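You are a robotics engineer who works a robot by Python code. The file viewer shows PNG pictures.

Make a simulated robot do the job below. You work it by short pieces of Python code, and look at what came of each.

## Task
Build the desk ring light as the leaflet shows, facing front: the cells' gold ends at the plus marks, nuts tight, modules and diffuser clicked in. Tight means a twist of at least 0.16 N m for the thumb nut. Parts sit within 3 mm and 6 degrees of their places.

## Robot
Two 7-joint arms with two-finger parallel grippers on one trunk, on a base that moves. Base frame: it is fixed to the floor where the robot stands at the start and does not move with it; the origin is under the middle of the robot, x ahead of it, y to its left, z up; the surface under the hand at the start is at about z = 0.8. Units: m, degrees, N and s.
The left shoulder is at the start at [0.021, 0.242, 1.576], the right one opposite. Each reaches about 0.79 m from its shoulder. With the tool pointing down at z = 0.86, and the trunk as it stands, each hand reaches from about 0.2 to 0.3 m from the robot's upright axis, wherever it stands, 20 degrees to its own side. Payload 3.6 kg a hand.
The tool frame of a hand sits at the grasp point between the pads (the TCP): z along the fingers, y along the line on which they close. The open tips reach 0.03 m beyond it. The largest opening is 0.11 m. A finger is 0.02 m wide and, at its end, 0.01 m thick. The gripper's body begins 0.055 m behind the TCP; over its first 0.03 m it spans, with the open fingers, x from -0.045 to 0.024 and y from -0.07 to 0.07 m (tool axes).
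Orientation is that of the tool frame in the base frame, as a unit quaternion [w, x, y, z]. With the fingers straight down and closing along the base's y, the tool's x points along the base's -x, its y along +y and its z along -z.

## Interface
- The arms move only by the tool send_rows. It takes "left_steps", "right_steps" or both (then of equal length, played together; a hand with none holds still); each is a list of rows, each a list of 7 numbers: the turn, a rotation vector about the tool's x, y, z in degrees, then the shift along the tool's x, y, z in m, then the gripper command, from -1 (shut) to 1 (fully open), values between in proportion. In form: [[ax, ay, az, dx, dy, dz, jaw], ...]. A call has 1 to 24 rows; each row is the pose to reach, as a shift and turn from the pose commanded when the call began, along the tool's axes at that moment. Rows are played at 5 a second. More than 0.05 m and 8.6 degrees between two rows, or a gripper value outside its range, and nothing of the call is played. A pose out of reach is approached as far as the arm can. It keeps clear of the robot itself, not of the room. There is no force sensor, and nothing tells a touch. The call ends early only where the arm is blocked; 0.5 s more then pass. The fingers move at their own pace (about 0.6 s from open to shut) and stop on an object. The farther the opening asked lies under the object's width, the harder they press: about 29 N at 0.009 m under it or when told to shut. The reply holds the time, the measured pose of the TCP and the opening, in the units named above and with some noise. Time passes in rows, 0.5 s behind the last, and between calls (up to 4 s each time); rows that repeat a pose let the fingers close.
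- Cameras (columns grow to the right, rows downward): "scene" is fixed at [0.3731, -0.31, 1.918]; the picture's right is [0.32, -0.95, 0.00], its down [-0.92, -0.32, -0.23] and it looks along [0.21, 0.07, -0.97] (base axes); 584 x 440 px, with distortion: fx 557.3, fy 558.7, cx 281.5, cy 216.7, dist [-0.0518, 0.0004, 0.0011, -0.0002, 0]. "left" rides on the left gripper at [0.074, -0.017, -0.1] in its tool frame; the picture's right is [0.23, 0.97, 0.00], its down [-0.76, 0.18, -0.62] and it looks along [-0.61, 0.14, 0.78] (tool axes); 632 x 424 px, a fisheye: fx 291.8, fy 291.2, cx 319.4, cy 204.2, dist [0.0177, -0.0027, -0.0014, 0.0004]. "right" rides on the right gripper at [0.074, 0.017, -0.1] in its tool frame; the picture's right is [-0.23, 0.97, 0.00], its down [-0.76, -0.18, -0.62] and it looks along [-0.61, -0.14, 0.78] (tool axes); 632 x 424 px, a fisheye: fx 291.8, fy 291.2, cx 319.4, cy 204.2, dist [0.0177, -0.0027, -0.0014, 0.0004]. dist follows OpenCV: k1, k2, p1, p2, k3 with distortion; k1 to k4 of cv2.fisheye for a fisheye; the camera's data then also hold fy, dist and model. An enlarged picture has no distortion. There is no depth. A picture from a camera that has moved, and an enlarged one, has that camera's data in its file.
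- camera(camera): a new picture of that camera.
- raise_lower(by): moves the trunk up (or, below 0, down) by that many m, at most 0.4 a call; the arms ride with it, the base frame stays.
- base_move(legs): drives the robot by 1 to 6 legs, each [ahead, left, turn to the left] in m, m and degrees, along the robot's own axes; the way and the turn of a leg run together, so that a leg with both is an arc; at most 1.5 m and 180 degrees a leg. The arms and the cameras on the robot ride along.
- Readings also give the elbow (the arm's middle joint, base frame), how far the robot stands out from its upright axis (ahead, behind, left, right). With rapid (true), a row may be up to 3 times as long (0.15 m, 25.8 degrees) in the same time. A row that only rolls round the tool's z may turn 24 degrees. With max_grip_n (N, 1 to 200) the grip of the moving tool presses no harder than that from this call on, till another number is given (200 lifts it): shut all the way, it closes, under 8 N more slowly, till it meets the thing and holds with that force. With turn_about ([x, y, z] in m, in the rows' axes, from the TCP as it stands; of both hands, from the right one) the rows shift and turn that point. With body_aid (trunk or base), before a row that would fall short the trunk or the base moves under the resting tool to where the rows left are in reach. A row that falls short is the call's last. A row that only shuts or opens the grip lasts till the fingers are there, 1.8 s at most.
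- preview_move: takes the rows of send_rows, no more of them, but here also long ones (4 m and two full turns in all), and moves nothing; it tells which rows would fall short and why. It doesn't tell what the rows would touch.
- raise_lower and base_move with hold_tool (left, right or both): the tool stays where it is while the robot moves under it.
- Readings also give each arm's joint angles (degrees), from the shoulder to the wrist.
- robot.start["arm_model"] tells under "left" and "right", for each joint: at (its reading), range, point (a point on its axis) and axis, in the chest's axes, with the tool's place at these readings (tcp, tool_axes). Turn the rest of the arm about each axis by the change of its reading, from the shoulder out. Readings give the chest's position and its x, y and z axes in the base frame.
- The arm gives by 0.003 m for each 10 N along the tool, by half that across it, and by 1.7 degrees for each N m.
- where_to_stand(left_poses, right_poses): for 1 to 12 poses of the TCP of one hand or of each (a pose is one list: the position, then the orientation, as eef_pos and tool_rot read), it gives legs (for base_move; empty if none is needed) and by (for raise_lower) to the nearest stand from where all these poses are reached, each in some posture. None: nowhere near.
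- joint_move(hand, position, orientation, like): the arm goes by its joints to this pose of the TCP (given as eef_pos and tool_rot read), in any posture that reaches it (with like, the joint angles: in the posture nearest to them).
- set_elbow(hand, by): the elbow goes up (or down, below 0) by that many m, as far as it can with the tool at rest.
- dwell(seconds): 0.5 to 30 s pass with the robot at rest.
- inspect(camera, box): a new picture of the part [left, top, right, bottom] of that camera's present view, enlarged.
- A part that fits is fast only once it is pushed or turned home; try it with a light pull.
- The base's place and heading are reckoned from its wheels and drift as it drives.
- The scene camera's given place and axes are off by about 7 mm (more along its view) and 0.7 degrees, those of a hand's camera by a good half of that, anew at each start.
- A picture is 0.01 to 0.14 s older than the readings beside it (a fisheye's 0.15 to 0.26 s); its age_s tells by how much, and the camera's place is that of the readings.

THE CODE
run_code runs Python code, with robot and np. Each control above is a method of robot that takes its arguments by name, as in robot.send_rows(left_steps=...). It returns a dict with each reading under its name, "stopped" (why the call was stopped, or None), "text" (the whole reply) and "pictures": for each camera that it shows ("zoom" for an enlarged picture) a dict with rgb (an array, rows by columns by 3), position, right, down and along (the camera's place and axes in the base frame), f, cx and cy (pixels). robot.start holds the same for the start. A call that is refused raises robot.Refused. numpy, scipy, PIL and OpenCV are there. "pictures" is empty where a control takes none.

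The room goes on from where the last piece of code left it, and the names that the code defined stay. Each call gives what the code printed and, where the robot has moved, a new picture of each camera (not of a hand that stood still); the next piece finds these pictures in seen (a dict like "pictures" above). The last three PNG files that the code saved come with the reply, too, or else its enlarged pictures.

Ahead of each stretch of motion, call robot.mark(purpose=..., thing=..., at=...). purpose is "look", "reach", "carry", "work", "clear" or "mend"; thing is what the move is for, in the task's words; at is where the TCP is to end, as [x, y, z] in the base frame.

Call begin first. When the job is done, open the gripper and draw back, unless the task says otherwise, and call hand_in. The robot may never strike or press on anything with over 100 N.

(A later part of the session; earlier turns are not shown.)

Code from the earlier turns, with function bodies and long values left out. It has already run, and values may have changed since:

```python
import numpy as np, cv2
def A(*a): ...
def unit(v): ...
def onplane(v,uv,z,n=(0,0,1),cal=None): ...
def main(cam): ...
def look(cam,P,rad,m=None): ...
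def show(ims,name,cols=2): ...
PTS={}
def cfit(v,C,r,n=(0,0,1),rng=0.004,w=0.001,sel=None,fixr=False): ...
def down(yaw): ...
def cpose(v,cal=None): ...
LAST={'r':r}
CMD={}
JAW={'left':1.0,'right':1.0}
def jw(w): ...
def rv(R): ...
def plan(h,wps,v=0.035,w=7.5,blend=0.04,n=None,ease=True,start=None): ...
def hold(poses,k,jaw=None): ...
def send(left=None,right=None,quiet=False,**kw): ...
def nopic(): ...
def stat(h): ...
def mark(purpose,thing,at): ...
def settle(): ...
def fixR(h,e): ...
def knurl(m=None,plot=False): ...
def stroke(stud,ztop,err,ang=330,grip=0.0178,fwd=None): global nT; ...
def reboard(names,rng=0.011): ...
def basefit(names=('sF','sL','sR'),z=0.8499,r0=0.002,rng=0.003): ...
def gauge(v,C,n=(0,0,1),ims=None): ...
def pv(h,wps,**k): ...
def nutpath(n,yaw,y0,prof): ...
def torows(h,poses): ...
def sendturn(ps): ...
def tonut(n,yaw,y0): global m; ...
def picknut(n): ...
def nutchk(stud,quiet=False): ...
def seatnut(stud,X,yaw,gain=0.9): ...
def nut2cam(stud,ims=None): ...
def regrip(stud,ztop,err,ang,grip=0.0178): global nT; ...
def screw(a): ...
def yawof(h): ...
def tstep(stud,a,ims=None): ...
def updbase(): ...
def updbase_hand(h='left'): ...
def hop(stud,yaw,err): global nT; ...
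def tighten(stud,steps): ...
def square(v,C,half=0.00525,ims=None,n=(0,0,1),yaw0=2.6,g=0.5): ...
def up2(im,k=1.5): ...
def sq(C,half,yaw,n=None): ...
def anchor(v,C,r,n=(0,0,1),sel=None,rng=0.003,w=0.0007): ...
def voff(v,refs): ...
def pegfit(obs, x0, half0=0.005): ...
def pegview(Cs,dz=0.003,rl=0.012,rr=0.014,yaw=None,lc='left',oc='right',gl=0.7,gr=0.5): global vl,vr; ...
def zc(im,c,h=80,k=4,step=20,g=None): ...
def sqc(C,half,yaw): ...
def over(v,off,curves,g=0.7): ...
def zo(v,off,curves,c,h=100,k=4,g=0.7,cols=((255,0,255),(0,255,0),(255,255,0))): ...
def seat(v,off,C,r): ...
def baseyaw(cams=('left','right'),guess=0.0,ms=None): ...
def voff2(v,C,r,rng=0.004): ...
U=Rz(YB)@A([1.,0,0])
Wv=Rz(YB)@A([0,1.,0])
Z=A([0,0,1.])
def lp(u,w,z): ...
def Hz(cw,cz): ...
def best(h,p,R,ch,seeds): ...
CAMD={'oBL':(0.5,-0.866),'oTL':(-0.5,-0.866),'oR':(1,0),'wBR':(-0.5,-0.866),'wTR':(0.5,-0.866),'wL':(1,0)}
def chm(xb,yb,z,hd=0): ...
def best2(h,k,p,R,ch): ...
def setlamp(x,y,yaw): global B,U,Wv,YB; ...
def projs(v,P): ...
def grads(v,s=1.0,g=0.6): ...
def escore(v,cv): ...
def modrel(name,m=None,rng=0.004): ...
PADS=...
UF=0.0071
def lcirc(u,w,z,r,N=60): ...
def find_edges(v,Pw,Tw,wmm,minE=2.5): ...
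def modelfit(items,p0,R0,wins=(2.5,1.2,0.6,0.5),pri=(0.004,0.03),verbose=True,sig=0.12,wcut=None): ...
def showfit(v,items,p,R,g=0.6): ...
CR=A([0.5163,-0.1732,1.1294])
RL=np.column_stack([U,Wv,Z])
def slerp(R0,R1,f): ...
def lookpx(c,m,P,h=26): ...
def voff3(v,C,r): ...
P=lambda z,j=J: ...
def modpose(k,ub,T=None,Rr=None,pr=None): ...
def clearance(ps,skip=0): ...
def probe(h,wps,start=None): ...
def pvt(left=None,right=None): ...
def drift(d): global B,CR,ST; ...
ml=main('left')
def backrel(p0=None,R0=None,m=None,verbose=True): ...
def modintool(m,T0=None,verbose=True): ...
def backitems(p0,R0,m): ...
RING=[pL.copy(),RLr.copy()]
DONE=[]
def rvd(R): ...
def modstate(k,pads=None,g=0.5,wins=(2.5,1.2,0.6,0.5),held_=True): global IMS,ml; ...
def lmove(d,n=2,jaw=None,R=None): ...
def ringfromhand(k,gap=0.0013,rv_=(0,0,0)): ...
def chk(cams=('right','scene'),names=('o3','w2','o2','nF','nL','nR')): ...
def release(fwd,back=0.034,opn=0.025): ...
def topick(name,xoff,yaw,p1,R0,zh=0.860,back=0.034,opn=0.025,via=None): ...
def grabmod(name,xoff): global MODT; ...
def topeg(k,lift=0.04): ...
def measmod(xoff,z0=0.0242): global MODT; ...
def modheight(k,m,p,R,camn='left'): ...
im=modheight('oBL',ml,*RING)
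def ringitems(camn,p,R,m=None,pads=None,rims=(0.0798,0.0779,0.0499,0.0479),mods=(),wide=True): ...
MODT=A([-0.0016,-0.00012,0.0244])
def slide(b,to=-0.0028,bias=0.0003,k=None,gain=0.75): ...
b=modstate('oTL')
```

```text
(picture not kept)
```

```python
def presspull(k,b,over=8.0,pull=3.5,dz=(0,0)):
    p0,R0=CMD['left']; J=JAW['left']; e0=(A(LAST['r']['left_eef_pos'])-p0)@U
    D=-1.0-b[0]*1e3+over; rv0=rvd(RL.T@RING[1])
    send([(p0+RL@A([D*f,dz[0],dz[1]])*1e-3,R0,J) for f in (0.3,0.6,0.85,1,1)]); settle(); stat('right')
    print('force about %.0f N'%((e0-(A(LAST['r']['left_eef_pos'])-CMD['left'][0])@U)/0.0003))
    ringfromhand(k,0.0011,rv0); b1=modstate(k,wins=(3,2,1.2,0.6,0.5)); im=IMS[1]; rv1=rvd(RL.T@RING[1]); u1=(RING[0]+RING[1]@A([0,*PADS[k]])-CR)@U
    assert b1[0]>-0.002,'not home'
    p1=CMD['left'][0]; send([(p1-U*(over+pull)*1e-3*f,R0,J) for f in (0.35,0.7,0.9,1)]); settle()
    ringfromhand(k,0.0011,rv1); b2=modstate(k,wins=(3,2,1.2,0.6,0.5)); u2=(RING[0]+RING[1]@A([0,*PADS[k]])-CR)@U
    print('peg moved %.1f mm with the pull; gap changed %.2f mm; peg u now %.1f'%((u2-u1)*1e3,(b2[0]-b1[0])*1e3,u2*1e3))
    show([im,IMS[1],IMS[0]],'z',3); nopic(); return b2,u2
b2,u2=presspull('oTL',b,dz=(0,0.4))
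```

```text
left t 439.6 at [ 0.4946 -0.1432  1.182 ] err [-5.9 -0.5 -0.3] [ 0.11 -0.18 -0.13] open 0.0179 q [62.3, 20.4, -78.5, 123.3, 13.4, -122.2, 146.6] elb [0.3126, 0.132, 1.1196]
right t 440.1 at [ 0.5423 -0.1723  1.1604] err [ 3.5 -4.1  0.6] [-0.01  0.38 -1.21] open 0.1094 q [105.7, -2.7, -94.7, 52.5, 139.6, -113.4, -89.8] elb [0.3552, -0.3932, 1.3298]
force about 12 N
oBL:96%/-0.03 wTR:75%/0.09 wL:61%/-0.05 r80:47%/0.12 r78:43%/-0.04 r50:72%/0.04 r48:98%/-0.04
ring [ 2.7 -0.4 -0.9] [-0.12  1.49 -1.06]
top:76%/0.00 bot:14%/-0.05
module in tool [-1.88 -0.04 24.67] tilt [ 1.7 -0. ]
bottom - seat (u,w,z) [-1.18 -0.03 -0.09] axis tilt (w,z) [0.93 1.68]
left t 441.2 at [ 0.489  -0.1427  1.1821] err [ 0.   0.6 -0.2] [ 0.04 -0.22 -0.  ] open 0.0179 q [61.1, 20.2, -78.0, 124.5, 13.0, -123.5, 146.2] elb [0.3084, 0.13, 1.1115]
oBL:96%/-0.02 wTR:71%/0.07 wL:60%/-0.01 r80:53%/0.10 r78:48%/-0.02 r50:75%/0.05 r48:97%/-0.04
ring [-1.1  0.1 -0.8] [-0.34  0.05 -0.3 ]
top:69%/0.01 bot:22%/-0.02
module in tool [-1.8  -0.04 24.57] tilt [ 0.7 -0.1]
bottom - seat (u,w,z) [-1.16 -0.09 -0.19] axis tilt (w,z) [0.29 0.26]
peg moved -5.6 mm with the pull; gap changed 0.02 mm; peg u now -0.9
at 442 s; pictures: scene, z.png, x.png
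```

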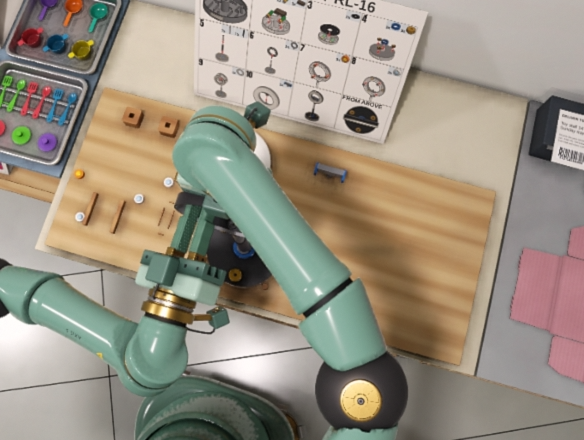

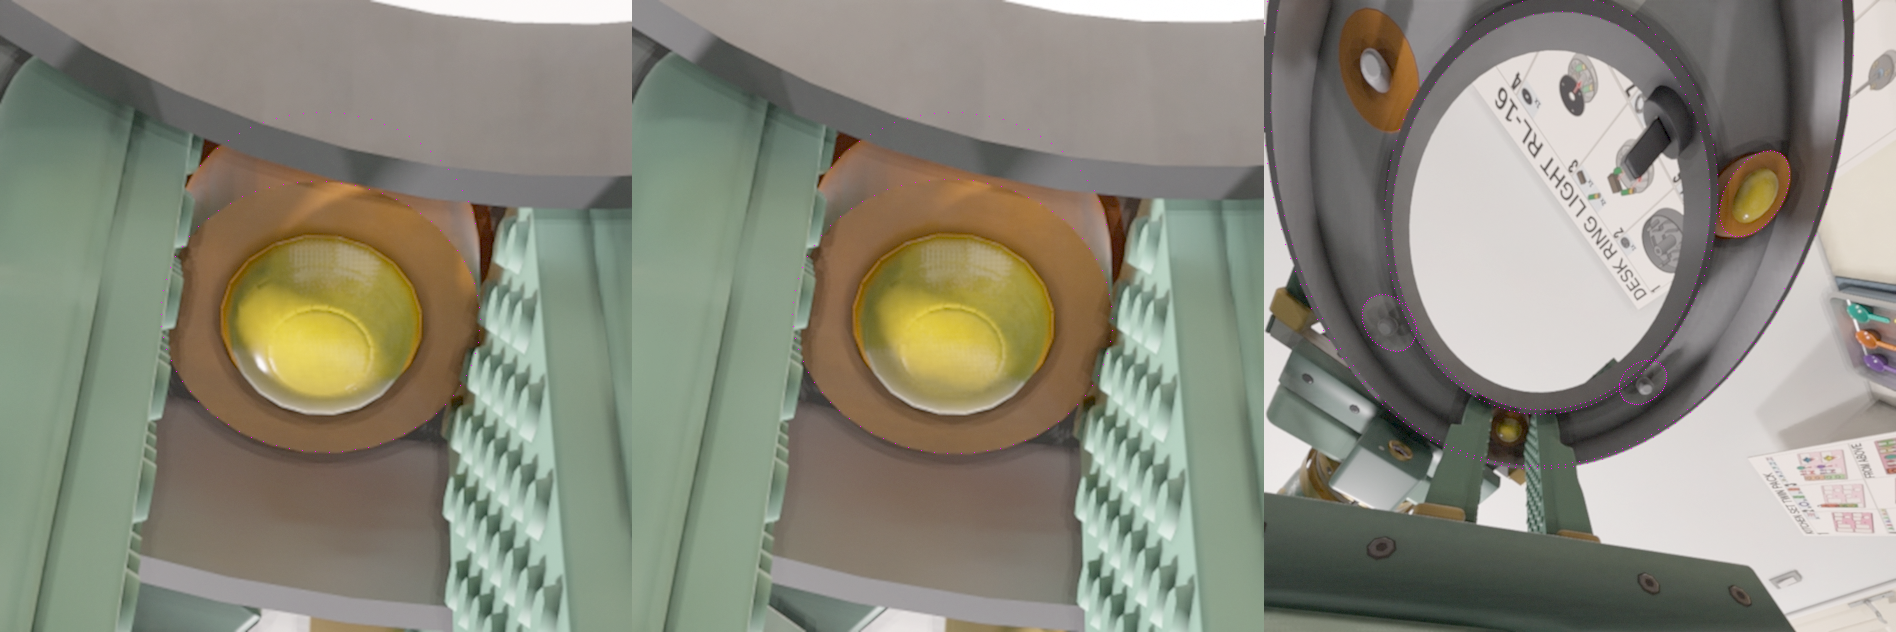

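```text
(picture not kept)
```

```python
rv1=rvd(RL.T@RING[1]); lmove((-4,0,0)); ringfromhand('oTL',0.0011,rv1); b3=modstate('oTL',wins=(3,2,1.2,0.6,0.5)); print((RING[0]+RING[1]@A([0,*PADS['oTL']])-CR)@U*1e3); nopic()
```

```text
left t 442.4 at [ 0.4836 -0.1441  1.1811] err [-1.4 -0.6 -1.2] [ 0.23 -0.18 -0.09] open 0.0179 q [60.4, 19.9, -77.8, 125.3, 12.8, -124.4, 145.9] elb [0.3078, 0.1309, 1.1086]
oBL:96%/-0.01 wTR:80%/0.07 wL:63%/-0.02 r80:54%/0.13 r78:51%/-0.02 r50:72%/0.04 r48:97%/-0.03
ring [-5.  -0.9 -1.8] [-0.2  -1.13  0.26]
top:73%/0.00 bot:25%/-0.00
module in tool [-1.68 -0.12 24.41] tilt [-0.4 -0.2]
bottom - seat (u,w,z) [-1.2  -0.11 -0.37] axis tilt (w,z) [-0.34 -0.95]
-6.196158171209535
at 443 s; pictures: scene, left, x.png
```

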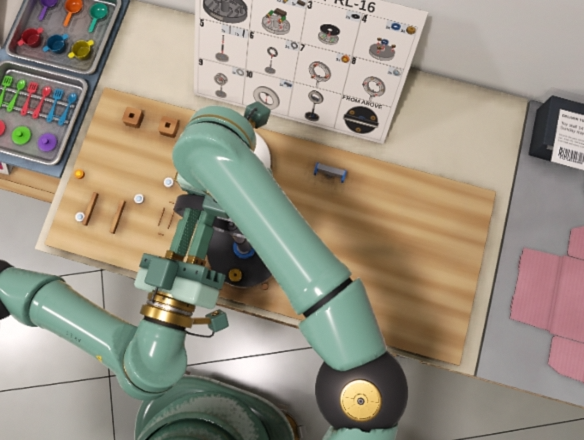

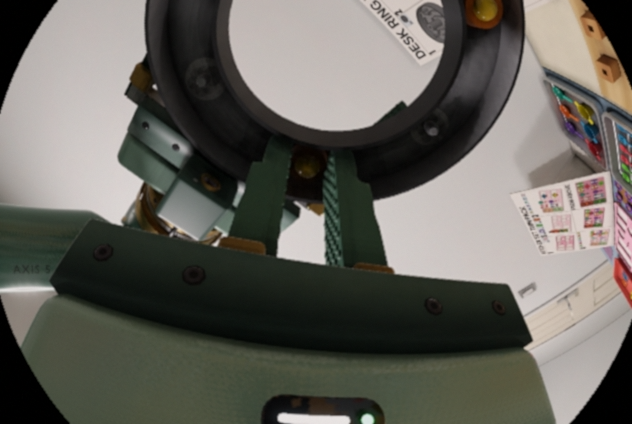

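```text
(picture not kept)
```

```python
def letgo_and_fetch(k,fwd,name,xoff,yaw=0,zh=0.860,thing='orange module',via=None,dr=None):
    rel,p1,R0=release(fwd); J0=JAW['left']; ps,T=topick(name,xoff,yaw,p1,R0,zh=zh,via=via); JAW['left']=J0
    t_=pvt(left=(rel+ps)[:24]); print(len(ps),clearance(ps),t_[:300]); assert 'every row is in reach' in t_
    mark('clear',('orange' if k[0]=='o' else 'white')+' module',list(p1-U*0.034)); send(rel); DONE.append(k)
    mark('reach',thing,[T[0],T[1],0.846]); send(ps[:24])
    if len(ps)>24: send(ps[24:])
    settle()
letgo_and_fetch('oTL',0.0062,'o2',-0.0018,via=A([0.47,0.03,1.06]))
c,pt,Rt,o=modrel('o2'); nopic()
```

```text
18 [0, 14, 15, 11, 9, 32, 62, 68, 82, 105, 133, 165, 199, 234, 267, 282, 294, 298] every row is in reach
left t 444.0 at [ 0.4892 -0.1443  1.1815] err [-1.9 -1.1 -0.8] [ 0.11 -0.1  -0.11] open 0.0249 q [60.9, 20.0, -77.8, 124.1, 12.8, -123.0, 145.8] elb [0.3074, 0.1252, 1.1089]
left t 448.1 at [0.5613 0.2085 0.8608] err [ 2.2 -0.   0.8] [-0.15 -0.04 -0.34] open 0.0338 q [63.2, 36.7, -69.5, 44.6, 97.3, -86.8, 31.4] elb [0.287, 0.2155, 1.1444]
o2 [0.5619 0.2084 0.8223] r 9.44 inl 0.97 tool [0.5613 0.2086 0.8607]
at 449 s; pictures: scene, left, x.png
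```

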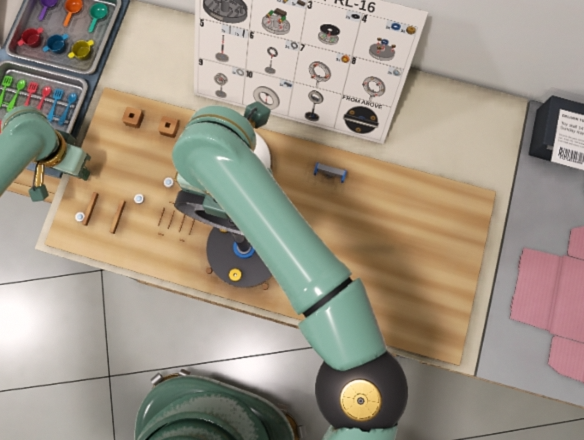

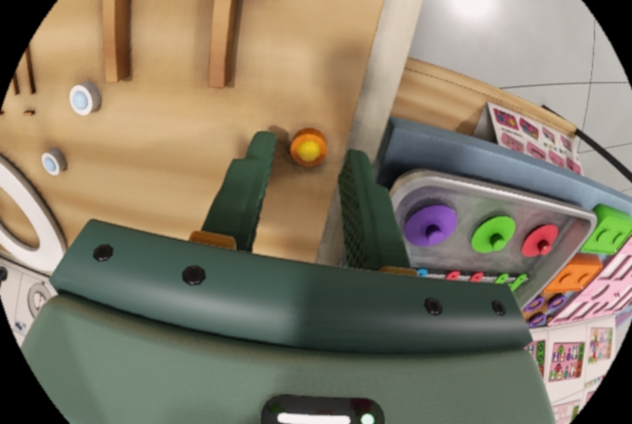

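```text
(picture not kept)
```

```python
def grabmod(name,xoff,zt=0.0245):
    c,pt,Rt,o=modrel(name); cp=cpose(main('left'))[0]; c=cp+(c-cp)*(0.00946/o[1])**0.7
    d=c-Rt[:,0]*xoff-pt; d[2]=c[2]+zt-pt[2]; print('move',np.round(d*1e3,1))
    assert np.abs(d[:2]).max()<0.006
    p0,R0=CMD['left']
    send([(p0+d*[1,1,f],R0,jw(w_)) for f,w_ in zip((0.4,0.8,1,1,1),(0.034,0.030,0.026,0.010,0.010))]); settle()
    im=measmod(xoff); assert 0.0222<MODT[2]<0.0265 and abs(MODT[0]-xoff)<0.0016 and 0.017<LAST['r']['left_opening']<0.019
    return im
def topeg(k,lift=0.04,via=None):
    pm,Rm=modpose(k,-0.022,Rr=RL,pr=CR); p0,R0=CMD['left']
    mid=A([min(p0[0],0.47)-0.012,0.5*(p0[1]+pm[1])+0.025,0.5*(0.90+pm[2])+0.02]) if via is None else via
    ps=plan('left',[(p0+[0,0,lift],None,None),(mid,slerp(R0,Rm,0.65),None),(pm-U*0.014+Wv*0.02-Z*0.005,Rm,None),(pm,Rm,None,0.5)],blend=0.02,w=8.2,v=0.04)
    return ps,pm
def carry(k,dr=(0,0,0),via=None):
    ps,pm=topeg(k,via=via); pr0,Rr=CMD['right']; n=len(ps)
    pr=[(pr0+RL@A(dr)*1e-3*min(1,(i+1)/4),Rr,JAW['right']) for i in range(n)]
    pm2,Rm2=modpose(k,0.012); ext=[(pm+(pm2-pm)*f,Rm2,JAW['left']) for f in (0.5,1)]
    t_=pvt((ps+ext)[:24],hold(pr,2)[:24]); cl=clearance(ps); print(n,cl,t_[:400]); assert 'every row is in reach' in t_ and min(cl)>=11
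    mark('carry',('orange' if k[0]=='o' else 'white')+' module',pm); send(ps[:24],pr[:24])
    if n>24: send(ps[24:],pr[24:])
    settle(); RING[0]=CR+U*0.0008+Wv*0.0005-Z*0.001; RING[1]=RL.copy()
    return modstate(k,pads=list(PADS),wins=(3,2,1.2,0.6,0.5))
im=grabmod('o2',-0.0018)
b=carry('oR',dr=(0,-7,0),via=A([0.46,0.02,1.03])); show(IMS,'z'); nopic()
```

```text
o2 [0.5619 0.2084 0.8223] r 9.44 inl 0.97 tool [0.5613 0.2086 0.8607]
move [ -1.1  -0.2 -14.1]
left t 450.2 at [0.5591 0.21   0.8456] err [ 1.1  1.7 -0.3] [-0.19 -0.18 -0.29] open 0.0177 q [62.2, 34.9, -69.3, 41.2, 96.2, -84.3, 28.8] elb [0.2876, 0.2039, 1.1396]
top:70%/0.01 bot:96%/-0.05
module in tool [-0.75 -0.11 22.91] tilt [1.5 0. ]
by rim [-1.35 -0.02 23.89] z reading gives 23.3
20 [299, 279, 253, 223, 196, 172, 151, 134, 123, 112, 100, 81, 66, 38, 16, 22, 27, 26, 17, 14] every row is in reach
left t 455.1 at [ 0.4664 -0.2387  1.1291] err [-0.8 -0.1 -0.3] [-0.02 -0.31 -0.31] open 0.0176 q [74.0, 2.6, -100.7, 108.2, 35.2, -144.2, 61.4] elb [0.3441, 0.0339, 1.1599]
right t 455.1 at [ 0.5411 -0.1778  1.16  ] err [ 2.  -2.5  0.2] [ 0.17  0.31 -0.25] open 0.1095 q [105.5, -1.1, -94.5, 54.9, 139.2, -113.1, -90.2] elb [0.3553, -0.3993, 1.3304]
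oTL:73%/-0.00 oR:56%/0.01 wBR:70%/-0.00 wTR:68%/-0.01 r80:50%/0.07 r78:54%/-0.03 r50:65%/0.02 r48:86%/-0.04
ring [ 1.4  1.4 -0.8] [-0.04  0.05  0.27]
top:80%/0.00 bot:100%/-0.00
module in tool [-1.03 -0.09 23.71] tilt [ 1.3 -0.1]
bottom - seat (u,w,z) [-31.57  -1.24   0.2 ] axis tilt (w,z) [-0.57  0.3 ]
at 456 s; pictures: scene, right, left, z.png, x.png
```

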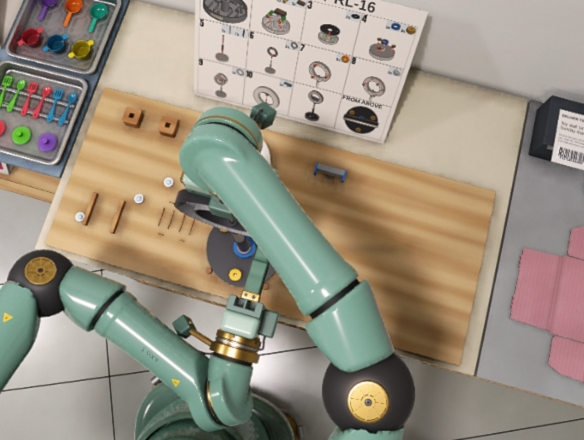

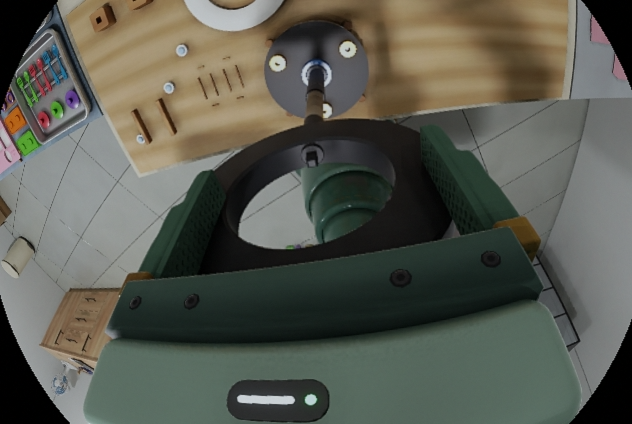

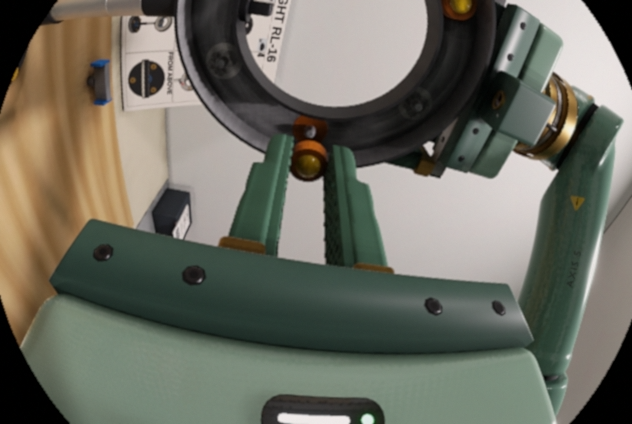

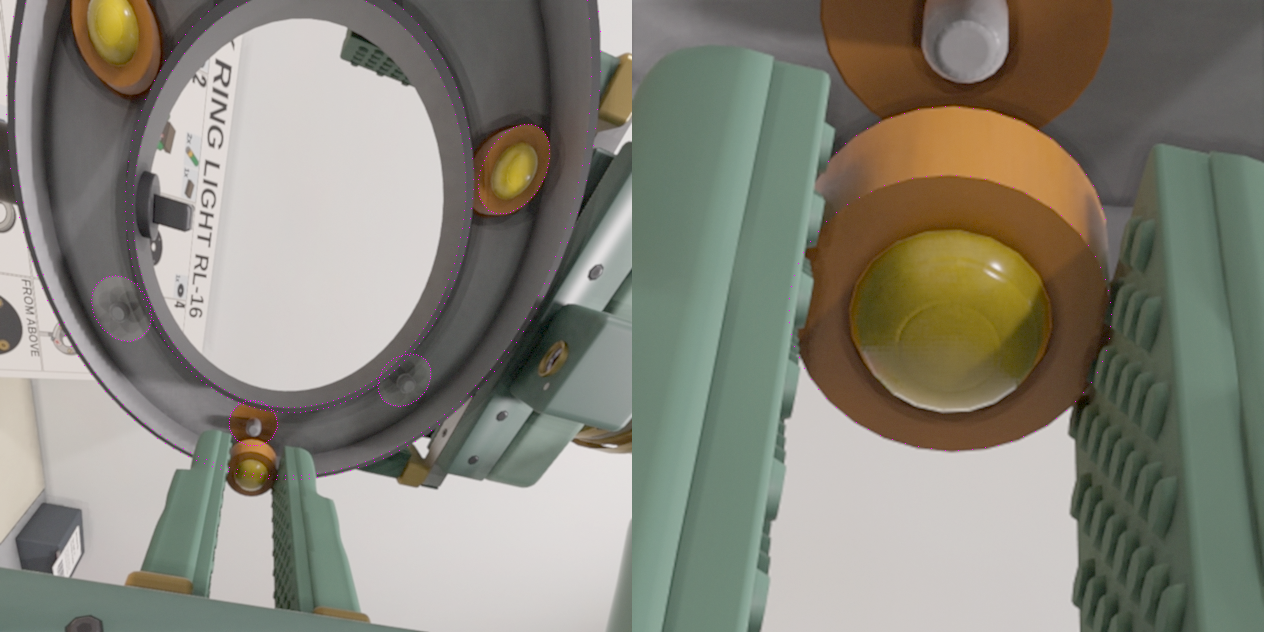

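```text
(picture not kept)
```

```python
def enter(k,b,bias=0.0003):
    cw,cz=CAMD[k]; tgt=bias*A([cw,cz]); e=(b[1:]-tgt)*1e3; assert np.abs(e).max()<4
    mark('carry',('orange' if k[0]=='o' else 'white')+' module',list(CMD['left'][0]+U*(-0.0095-b[0])))
    p0,R0=CMD['left']; J=JAW['left']; D=-9.7-b[0]*1e3
    send([(p0+RL@A([D*f,-e[0]*0.9*g,-e[1]*0.9*g])*1e-3,R0,J) for f,g in ((0.2,0.8),(0.55,1),(0.85,1),(1,1))]); settle()
    b=modstate(k); e=(b[1:]-tgt)*1e3
    if np.abs(e).max()>0.9:
        lmove((0.3,-e[0]*0.7,-e[1]*0.7)); b=modstate(k); e=(b[1:]-tgt)*1e3
    assert np.abs(e).max()<1.0 and b[0]<-0.0075
    mark('work',('orange' if k[0]=='o' else 'white')+' module',list(CMD['left'][0]+U*0.009))
    slide(b,k=k,bias=bias); b=modstate(k); show(IMS,'z'); nopic(); return b
MODT=A([-0.00115,-0.00009,0.0239]); b=b+A([0.0005,-0.0001,0])
b=enter('oR',b)
```

```text
left t 456.8 at [ 0.4875 -0.2363  1.1284] err [-1.  -0.3 -0.9] [-0.   -0.25 -0.35] open 0.0176 q [77.1, 3.4, -102.2, 105.7, 34.4, -138.4, 60.6] elb [0.3479, 0.0393, 1.1746]
oTL:96%/0.00 wBR:70%/0.02 wTR:66%/-0.03 r80:51%/0.09 r78:48%/-0.01 r50:76%/0.01 r48:93%/-0.04
ring [ 2.  -0.  -0.5] [-0.02  0.15  0.19]
top:76%/0.01 bot:100%/-0.01
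module in tool [-1.03 -0.11 23.68] tilt [1. 0.]
bottom - seat (u,w,z) [-10.58   0.9   -0.36] axis tilt (w,z) [-0.54  0.4 ]
left t 458.5 at [ 0.4952 -0.2362  1.1287] err [-1.1 -0.  -0.8] [-0.04 -0.18 -0.38] open 0.0176 q [78.9, 3.1, -103.4, 104.3, 35.3, -136.5, 61.3] elb [0.3517, 0.039, 1.1829]
oTL:91%/0.00 wBR:65%/0.03 wTR:63%/-0.06 r80:47%/0.09 r78:43%/-0.02 r50:68%/0.01 r48:84%/-0.03
ring [ 1.5  0.8 -0.9] [-0.08  0.09  0.25]
top:73%/0.00 bot:29%/-0.02
module in tool [-1.09 -0.1  23.76] tilt [0.8 0.1]
bottom - seat (u,w,z) [-2.29  0.11  0.45] axis tilt (w,z) [-0.62  0.27]
at 459 s; pictures: scene, left, z.png, x.png
```

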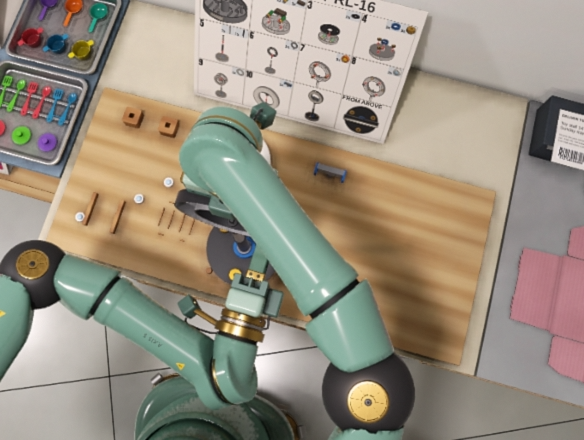

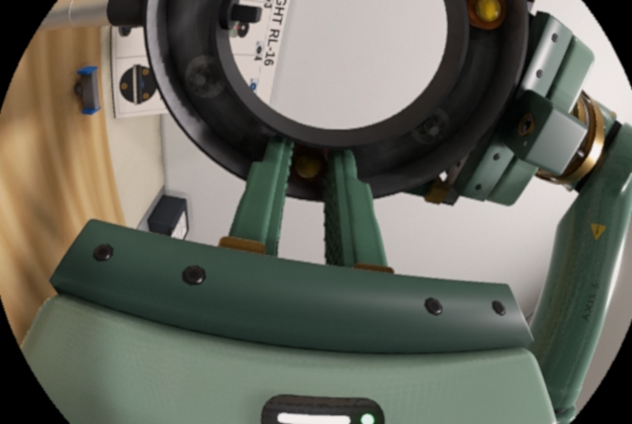

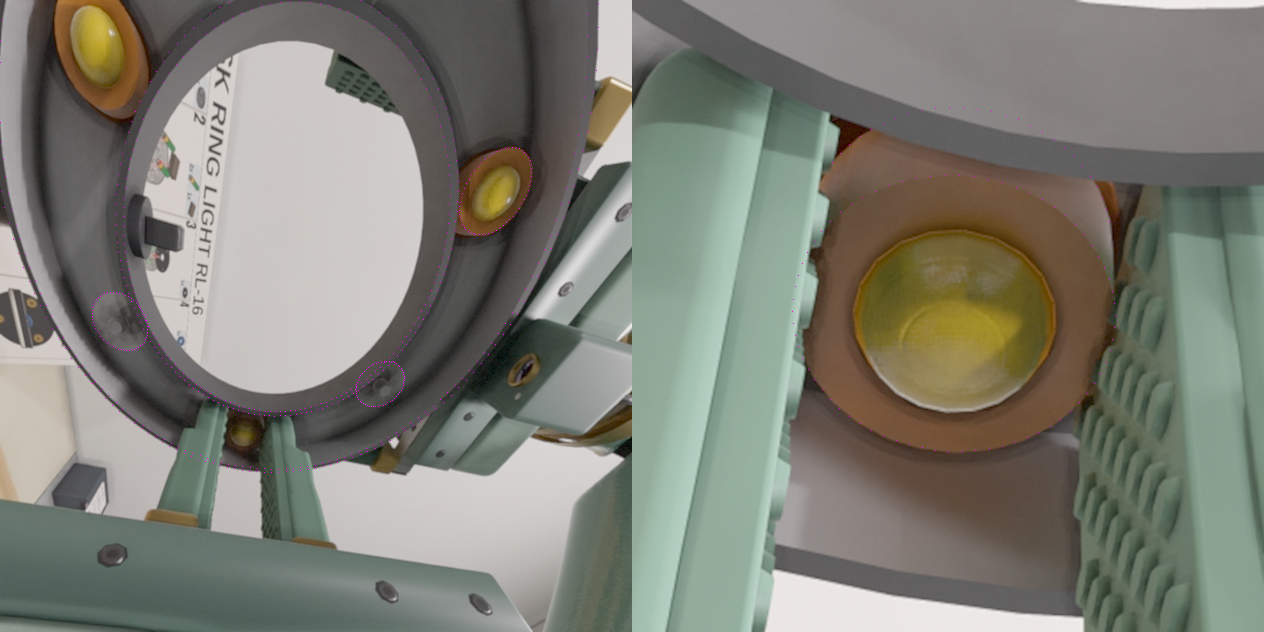

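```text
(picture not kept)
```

```python
def presspull(k,b,over=8.5,pull=5.5,dz=(0,0),rvg=(0,0,0)):
    p0,R0=CMD['left']; J=JAW['left']; e0=(A(LAST['r']['left_eef_pos'])-p0)@U
    D=-1.0-b[0]*1e3+over; rv0=rvd(RL.T@RING[1]); u0=(RING[0]+RING[1]@A([0,*PADS[k]])-CR)@U
    send([(p0+RL@A([D*f,dz[0],dz[1]])*1e-3,R0,J) for f in (0.3,0.6,0.85,1,1)]); settle(); stat('right')
    print('force about %.0f N'%((-0.001-(A(LAST['r']['left_eef_pos'])-CMD['left'][0])@U)/0.0003))
    ringfromhand(k,0.0011,rv0+A(rvg)); b1=modstate(k,wins=(3,2,1.2,0.6,0.5)); im=IMS[1]; rv1=rvd(RL.T@RING[1]); u1=(RING[0]+RING[1]@A([0,*PADS[k]])-CR)@U
    assert b1[0]>-0.002,'not home'
    p1=CMD['left'][0]; send([(p1-U*(over+pull)*1e-3*f,R0,J) for f in (0.35,0.7,0.9,1)]); settle()
    ringfromhand(k,0.0011,0.5*(rv1+rv0)); b2=modstate(k,wins=(3,2,1.2,0.6,0.5)); u2=(RING[0]+RING[1]@A([0,*PADS[k]])-CR)@U
    print('peg u: free %.1f pressed %.1f pulled %.1f; gap changed %.2f mm'%(u0*1e3,u1*1e3,u2*1e3,(b2[0]-b1[0])*1e3))
    show([im,IMS[1],IMS[0]],'z',3); nopic(); return b2,u0-u2
b2,back=presspull('oR',b,over=9.5,dz=(0,-0.3),rvg=(0,0,1.5))
```

```text
left t 460.1 at [ 0.5009 -0.237   1.1288] err [-6.2 -1.3 -0.4] [-0.06 -0.16 -0.6 ] open 0.0176 q [79.8, 3.0, -103.9, 103.3, 34.8, -134.4, 60.8] elb [0.3548, 0.0357, 1.1871]
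right t 460.6 at [ 0.5422 -0.1804  1.1595] err [ 3.1 -5.1 -0.3] [0.16 0.15 0.95] open 0.1095 q [105.3, -1.2, -94.2, 54.3, 138.7, -113.2, -91.7] elb [0.356, -0.4015, 1.3307]
force about 14 N
oTL:96%/0.01 wBR:60%/0.03 wTR:65%/-0.07 r80:49%/0.09 r78:46%/-0.01 r50:69%/0.01 r48:90%/-0.04
ring [ 4.3 -0.5 -0.3] [ 0.35 -0.75  1.66]
top:68%/0.00 bot:18%/-0.02
module in tool [-1.14 -0.09 23.67] tilt [2.3 0.2]
bottom - seat (u,w,z) [-0.96 -0.1  -0.  ] axis tilt (w,z) [-2.26 -0.58]
left t 461.7 at [ 0.4905 -0.236   1.1279] err [-1.5  0.3 -1.4] [-0.06 -0.33 -0.42] open 0.0175 q [77.8, 3.1, -102.8, 104.8, 34.4, -137.4, 60.8] elb [0.3499, 0.0356, 1.1788]
oTL:96%/-0.00 wBR:58%/0.04 wTR:61%/-0.03 r80:52%/0.10 r78:43%/-0.00 r50:69%/0.01 r48:88%/-0.04
ring [-5.9  0.9 -1. ] [ 0.6  -1.24  1.47]
top:66%/-0.00 bot:18%/-0.02
module in tool [-1.16 -0.09 23.71] tilt [2.  0.4]
bottom - seat (u,w,z) [-1.   -0.07 -0.01] axis tilt (w,z) [-1.89 -0.9 ]
peg u: free 1.8 pressed 6.1 pulled -4.3; gap changed -0.04 mm
at 462 s; pictures: scene, left, z.png, x.png
```

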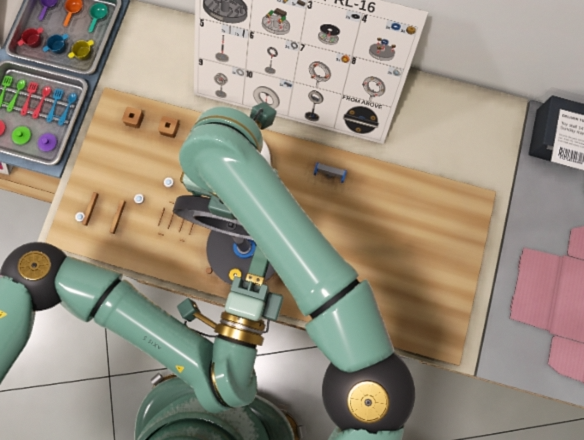

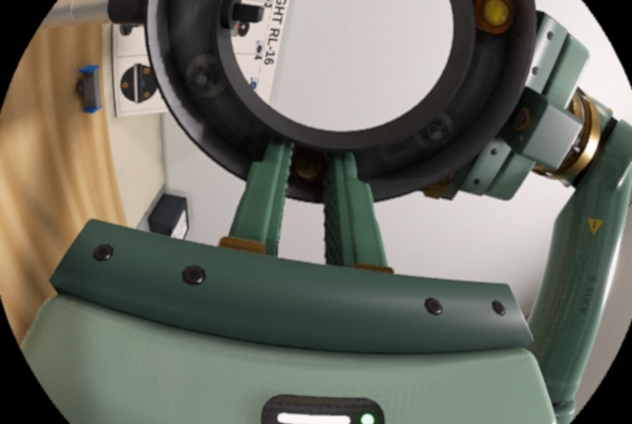

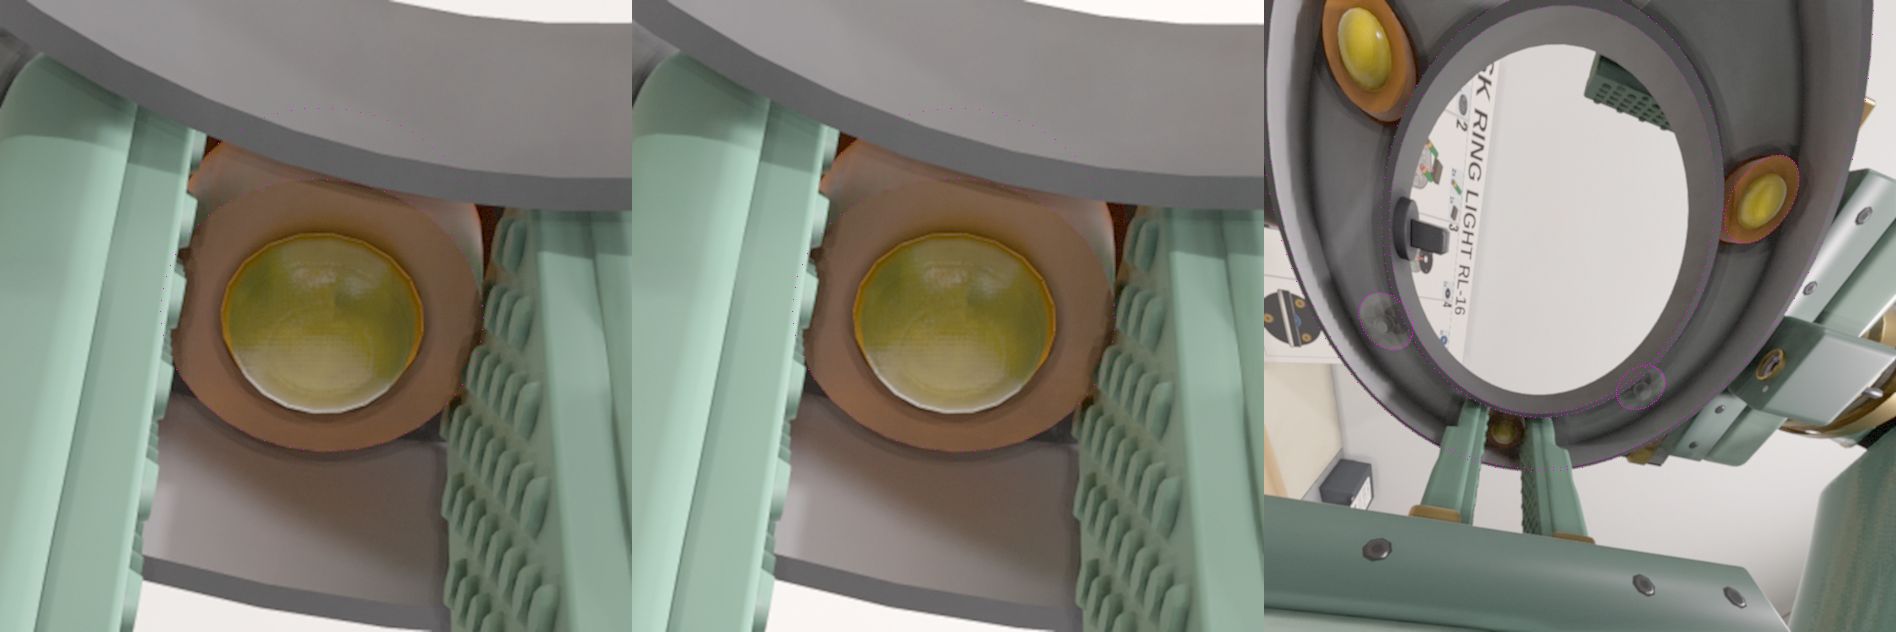

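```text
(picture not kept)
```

```python
def release(fwd,back=0.034,opn=0.024):
    p0,R0=CMD['left']; J=JAW['left']; z=R0[:,2]; p1=p0+z*fwd
    return [(p0+z*fwd*0.6,R0,J),(p1,R0,J),(p1,R0,jw(opn)),(p1,R0,jw(opn))],p1,R0
def topick(name,xoff,yaw,p1,R0,zh=0.860,back=0.036,opn=0.024,via=None):
    M=PTS[name]; Rp=down(yaw); T=A([M[0],M[1],zh])-Rp[:,0]*xoff; q=p1-R0[:,2]*back
    JAW['left']=jw(opn); dirn=unit((via-q)*[0,1,1])
    ps=plan('left',[(q,R0,jw(opn),0.6),(q-U*0.012+dirn*0.05,slerp(R0,Rp,0.08),None),(via,slerp(R0,Rp,0.55),jw(0.03)),(T+[0,0,0.05],Rp,jw(0.034)),(T,Rp,None,0.6)],blend=0.015,start=(p1,R0),w=8.2,v=0.04)
    return ps,T
def letgo_and_fetch(k,fwd,name,xoff,yaw=0,zh=0.860,thing='white module',via=None):
    rel,p1,R0=release(fwd); J0=JAW['left']; ps,T=topick(name,xoff,yaw,p1,R0,zh=zh,via=via); JAW['left']=J0
    t_=pvt(left=(rel+ps)[:24]); cl=clearance(ps); print(len(ps),cl,t_[:300]); assert 'every row is in reach' in t_ and min(cl[2:])>=12
    mark('clear',('orange' if k[0]=='o' else 'white')+' module',list(p1-U*0.034)); send(rel); DONE.append(k)
    mark('reach',thing,[T[0],T[1],0.846]); send(ps[:24])
    if len(ps)>24: send(ps[24:])
    settle()
letgo_and_fetch('oR',0.0055,'w2',0.0018,via=A([0.465,-0.02,1.02]))
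c,pt,Rt,o=modrel('w2'); nopic()
```

```text
20 [0, 12, 23, 29, 23, 15, 18, 43, 42, 51, 53, 51, 59, 77, 99, 116, 135, 154, 171, 177] every row is in reach
left t 463.3 at [ 0.4971 -0.238   1.1287] err [-0.4 -1.9 -0.5] [-0.1  -0.1  -0.39] open 0.0236 q [78.6, 3.2, -103.0, 104.0, 34.4, -135.7, 60.4] elb [0.3486, 0.0394, 1.1826]
left t 467.9 at [0.6048 0.0249 0.8601] err [1.  0.8 0.1] [ 0.02 -0.07 -0.15] open 0.0339 q [60.9, 4.5, -29.5, 27.4, 56.2, -96.3, 38.5] elb [0.3258, 0.0573, 1.1208]
w2 [0.6026 0.0232 0.8223] r 9.49 inl 0.97 tool [0.6045 0.0247 0.86  ]
at 469 s; pictures: scene, left, x.png
```

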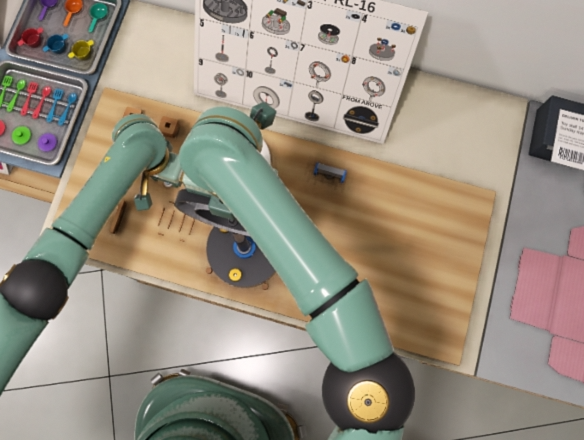

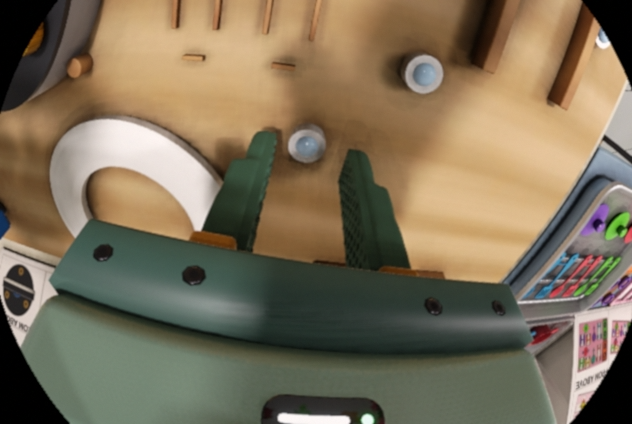

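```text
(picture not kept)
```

```python
m=main('left'); off=c-PTS['w2']
v=lookpx('left',m,PTS['w1'],40); o=cfit(v,PTS['w1']+off,0.0095,rng=0.006,w=0.0008); print('w1',o[0]-off,o[1:3])
if o[2]>0.7: PTS['w1']=o[0]-off
for uv in [(475,68),(495,72)]: print('rail end',[np.round(onplane(m,uv,z)-off,4) for z in (0.814,0.849)])
im=grabmod('w2',0.0018)
b=carry('wBR',dr=(0,4,0),via=A([0.465,-0.03,0.99])); show(IMS,'z'); nopic()
```

```text
w1 [0.5502 0.0694 0.8223] (np.float64(0.009481146530498549), np.float64(0.95))
rail end [array([0.5379, 0.0983, 0.814 ]), array([0.5367, 0.0775, 0.849 ])]
rail end [array([0.5351, 0.1109, 0.814 ]), array([0.5347, 0.087 , 0.849 ])]
w2 [0.6026 0.0232 0.8223] r 9.49 inl 0.97 tool [0.6045 0.0248 0.86  ]
move [ -0.3  -1.7 -12.9]
left t 470.2 at [0.6052 0.023  0.8461] err [ 1.7  0.6 -1. ] [ 0.13 -0.05 -0.15] open 0.0175 q [64.1, 2.0, -30.8, 17.4, 54.3, -89.0, 33.5] elb [0.3322, 0.0463, 1.1406]
top:73%/0.00 bot:100%/-0.01
module in tool [ 2.29 -0.02 24.6 ] tilt [ 0.5 -0.4]
by rim [ 2.01 -0.02 25.06] z reading gives 23.8
16 [176, 151, 131, 116, 96, 74, 59, 49, 56, 63, 55, 24, 23, 27, 19, 15] every row is in reach
left t 474.3 at [ 0.4629 -0.2062  1.0751] err [-1.4  0.4 -0.7] [ 0.22 -0.14 -0.12] open 0.0177 q [12.0, -4.8, -51.1, 108.5, -50.4, -69.9, 107.6] elb [0.1091, 0.0006, 0.9706]
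right t 474.3 at [ 0.5404 -0.1745  1.161 ] err [ 1.4 -3.2  1.2] [ 0.37  0.38 -0.15] open 0.1095 q [105.6, -1.8, -94.4, 54.4, 139.2, -113.1, -90.0] elb [0.3565, -0.4004, 1.329]
oBL:76%/-0.01 oR:98%/-0.03 wBR:45%/0.03 wTR:58%/0.05 wL:3%/-0.20 r80:61%/-0.05 r78:54%/0.03 r50:20%/-0.07 r48:20%/-0.09
ring [-0.5  0.5 -0.2] [-0.03 -0.21  0.29]
top:80%/0.01 bot:100%/-0.01
module in tool [ 2.13 -0.07 24.88] tilt [1.1 0. ]
bottom - seat (u,w,z) [-30.45   0.35   0.11] axis tilt (w,z) [-0.41 -0.09]
at 475 s; pictures: scene, right, left, z.png, x.png
```

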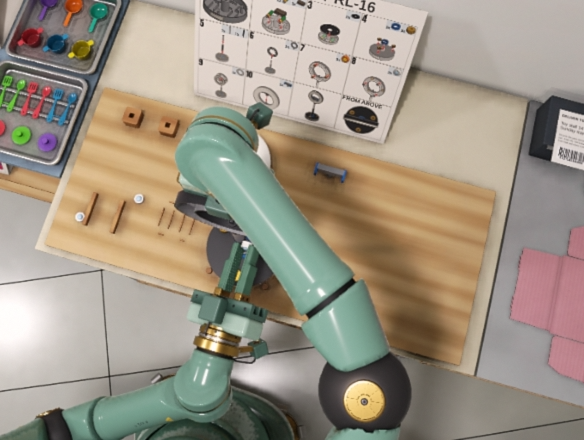

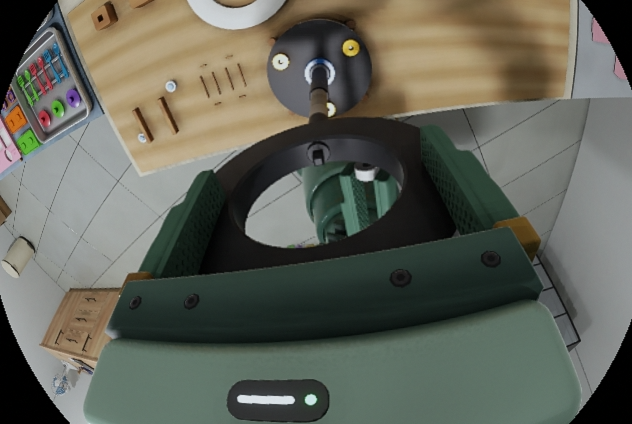

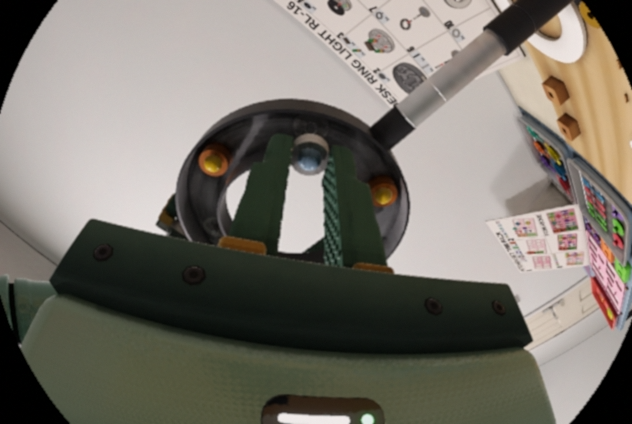

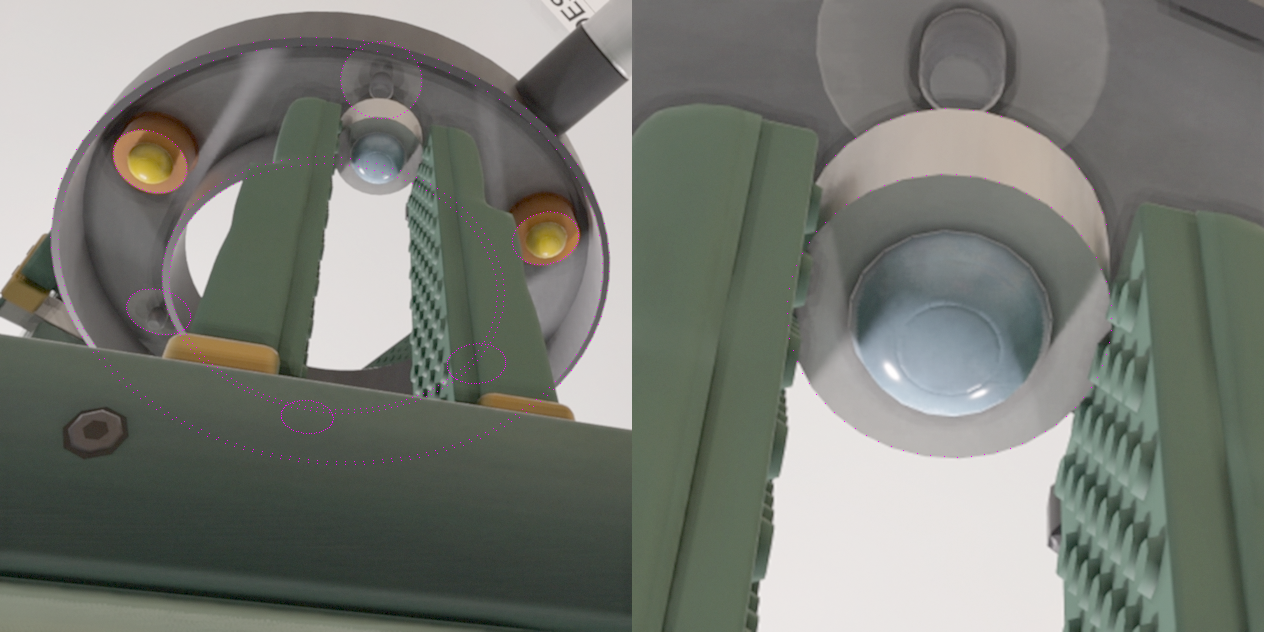

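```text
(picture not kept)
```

```python
MODT=A([0.00213,-0.00007,0.02488]); b=enter('wBR',b,bias=0.0002)
```

```text
left t 475.9 at [ 0.4826 -0.2044  1.0741] err [-2.5  1.6 -1.5] [ 0.23 -0.09 -0.12] open 0.0177 q [14.4, -5.4, -49.2, 105.6, -49.3, -68.2, 107.4] elb [0.1233, -0.0023, 0.9729]
oBL:78%/-0.02 oR:98%/-0.02 wTR:23%/0.01 wL:6%/0.07 r80:53%/-0.01 r78:45%/0.05 r50:22%/-0.08 r48:22%/-0.14
ring [-0.9  1.6 -1.5] [ 0.08 -0.34  0.32]
top:72%/0.01 bot:100%/-0.01
module in tool [ 2.19 -0.07 24.73] tilt [ 0.9 -0.1]
bottom - seat (u,w,z) [-10.64  -0.31  -0.17] axis tilt (w,z) [-0.44 -0.23]
left t 477.7 at [ 0.4919 -0.2047  1.0752] err [-1.   0.8 -0.4] [ 0.18 -0.17 -0.16] open 0.0177 q [15.4, -5.6, -48.5, 104.5, -48.9, -67.5, 107.4] elb [0.1291, -0.0034, 0.9751]
oBL:75%/-0.02 oR:100%/-0.03 wTR:5%/-0.29 wL:1%/-0.43 r80:50%/-0.01 r78:44%/0.02 r50:20%/-0.08 r48:18%/-0.15
ring [ 1.1  0.6 -0.3] [ 0.07 -0.3   0.24]
top:76%/0.01 bot:29%/-0.03
module in tool [ 1.98 -0.05 25.15] tilt [0.3 0.1]
bottom - seat (u,w,z) [-2.44 -0.13 -0.52] axis tilt (w,z) [-0.39 -0.09]
at 478 s; pictures: scene, left, z.png, x.png
```

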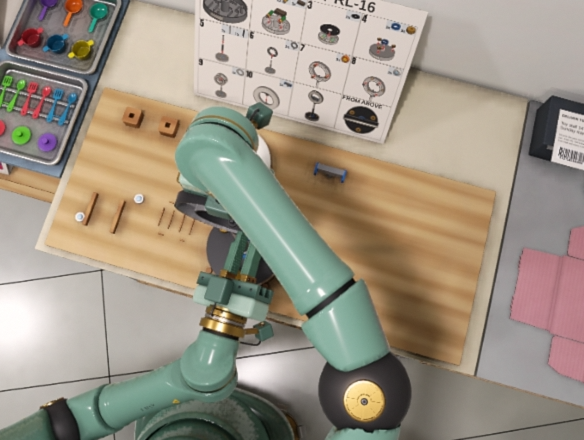

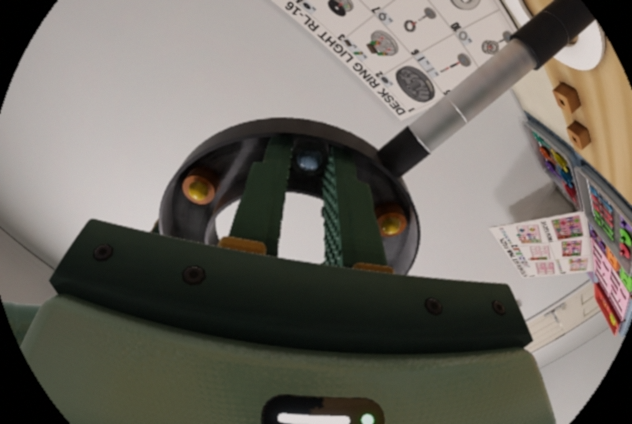

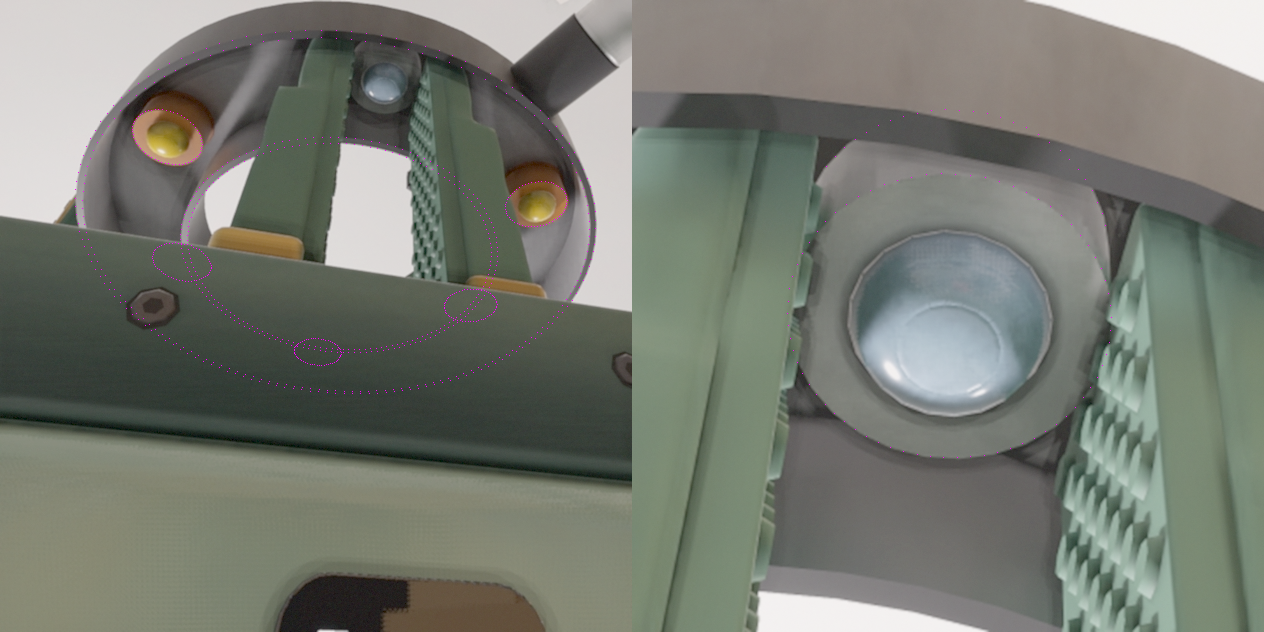

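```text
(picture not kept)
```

```python
b2,back=presspull('wBR',b,over=9.0,pull=4.5,dz=(0,0.2),rvg=(0,-1.3,0.6)); chk(('right',),('w1','nF','nL','nR'))
```

```text
left t 479.2 at [ 0.4951 -0.2057  1.0752] err [-8.2 -0.7 -0.6] [ 0.26 -0.16 -0.24] open 0.0177 q [16.7, -5.4, -48.6, 103.5, -48.0, -67.7, 107.9] elb [0.1364, -0.0013, 0.9761]
right t 479.7 at [ 0.5403 -0.1736  1.1592] err [ 1.3 -2.4 -0.6] [0.28 0.15 0.31] open 0.1095 q [105.5, -1.8, -94.2, 54.0, 138.9, -113.1, -90.8] elb [0.3552, -0.3951, 1.3333]
force about 17 N
oBL:75%/0.02 oR:98%/-0.01 r80:47%/0.01 r78:43%/0.03 r50:20%/-0.10 r48:18%/-0.17
ring [ 1.  -0.9 -0.1] [ 0.27 -1.55  1.06]
top:69%/0.00 bot:40%/-0.00
module in tool [ 2.11 -0.03 24.92] tilt [-1.1 -0.3]
bottom - seat (u,w,z) [-1.23 -0.19 -0.36] axis tilt (w,z) [-1.35 -1.39]
left t 480.9 at [ 0.4901 -0.205   1.0746] err [ 0.2  0.6 -1.2] [ 0.19  0.   -0.05] open 0.0177 q [15.4, -5.4, -49.0, 104.8, -48.6, -68.2, 107.6] elb [0.1304, -0.0043, 0.9751]
oBL:58%/0.01 oR:55%/-0.03 wTR:8%/0.03 wL:8%/-0.13 r80:20%/0.07 r78:21%/-0.04 r50:9%/-0.16 r48:6%/-0.23
ring [-2.4 -0.5 -1.4] [ 0.91  1.31 -1.5 ]
top:73%/0.00 bot:37%/-0.00
module in tool [ 2.09 -0.02 24.93] tilt [-1.1 -0.3]
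bottom - seat (u,w,z) [ 1.09 -0.04  0.94] axis tilt (w,z) [1.44 1.32]
peg u: free 1.5 pressed 3.1 pulled -4.5; gap changed 2.32 mm
right | w1 [-0.7  1.5] | nL [1.9 2. ] | nR [-0.2  2.2]
at 481 s; pictures: scene, z.png, x.png
```

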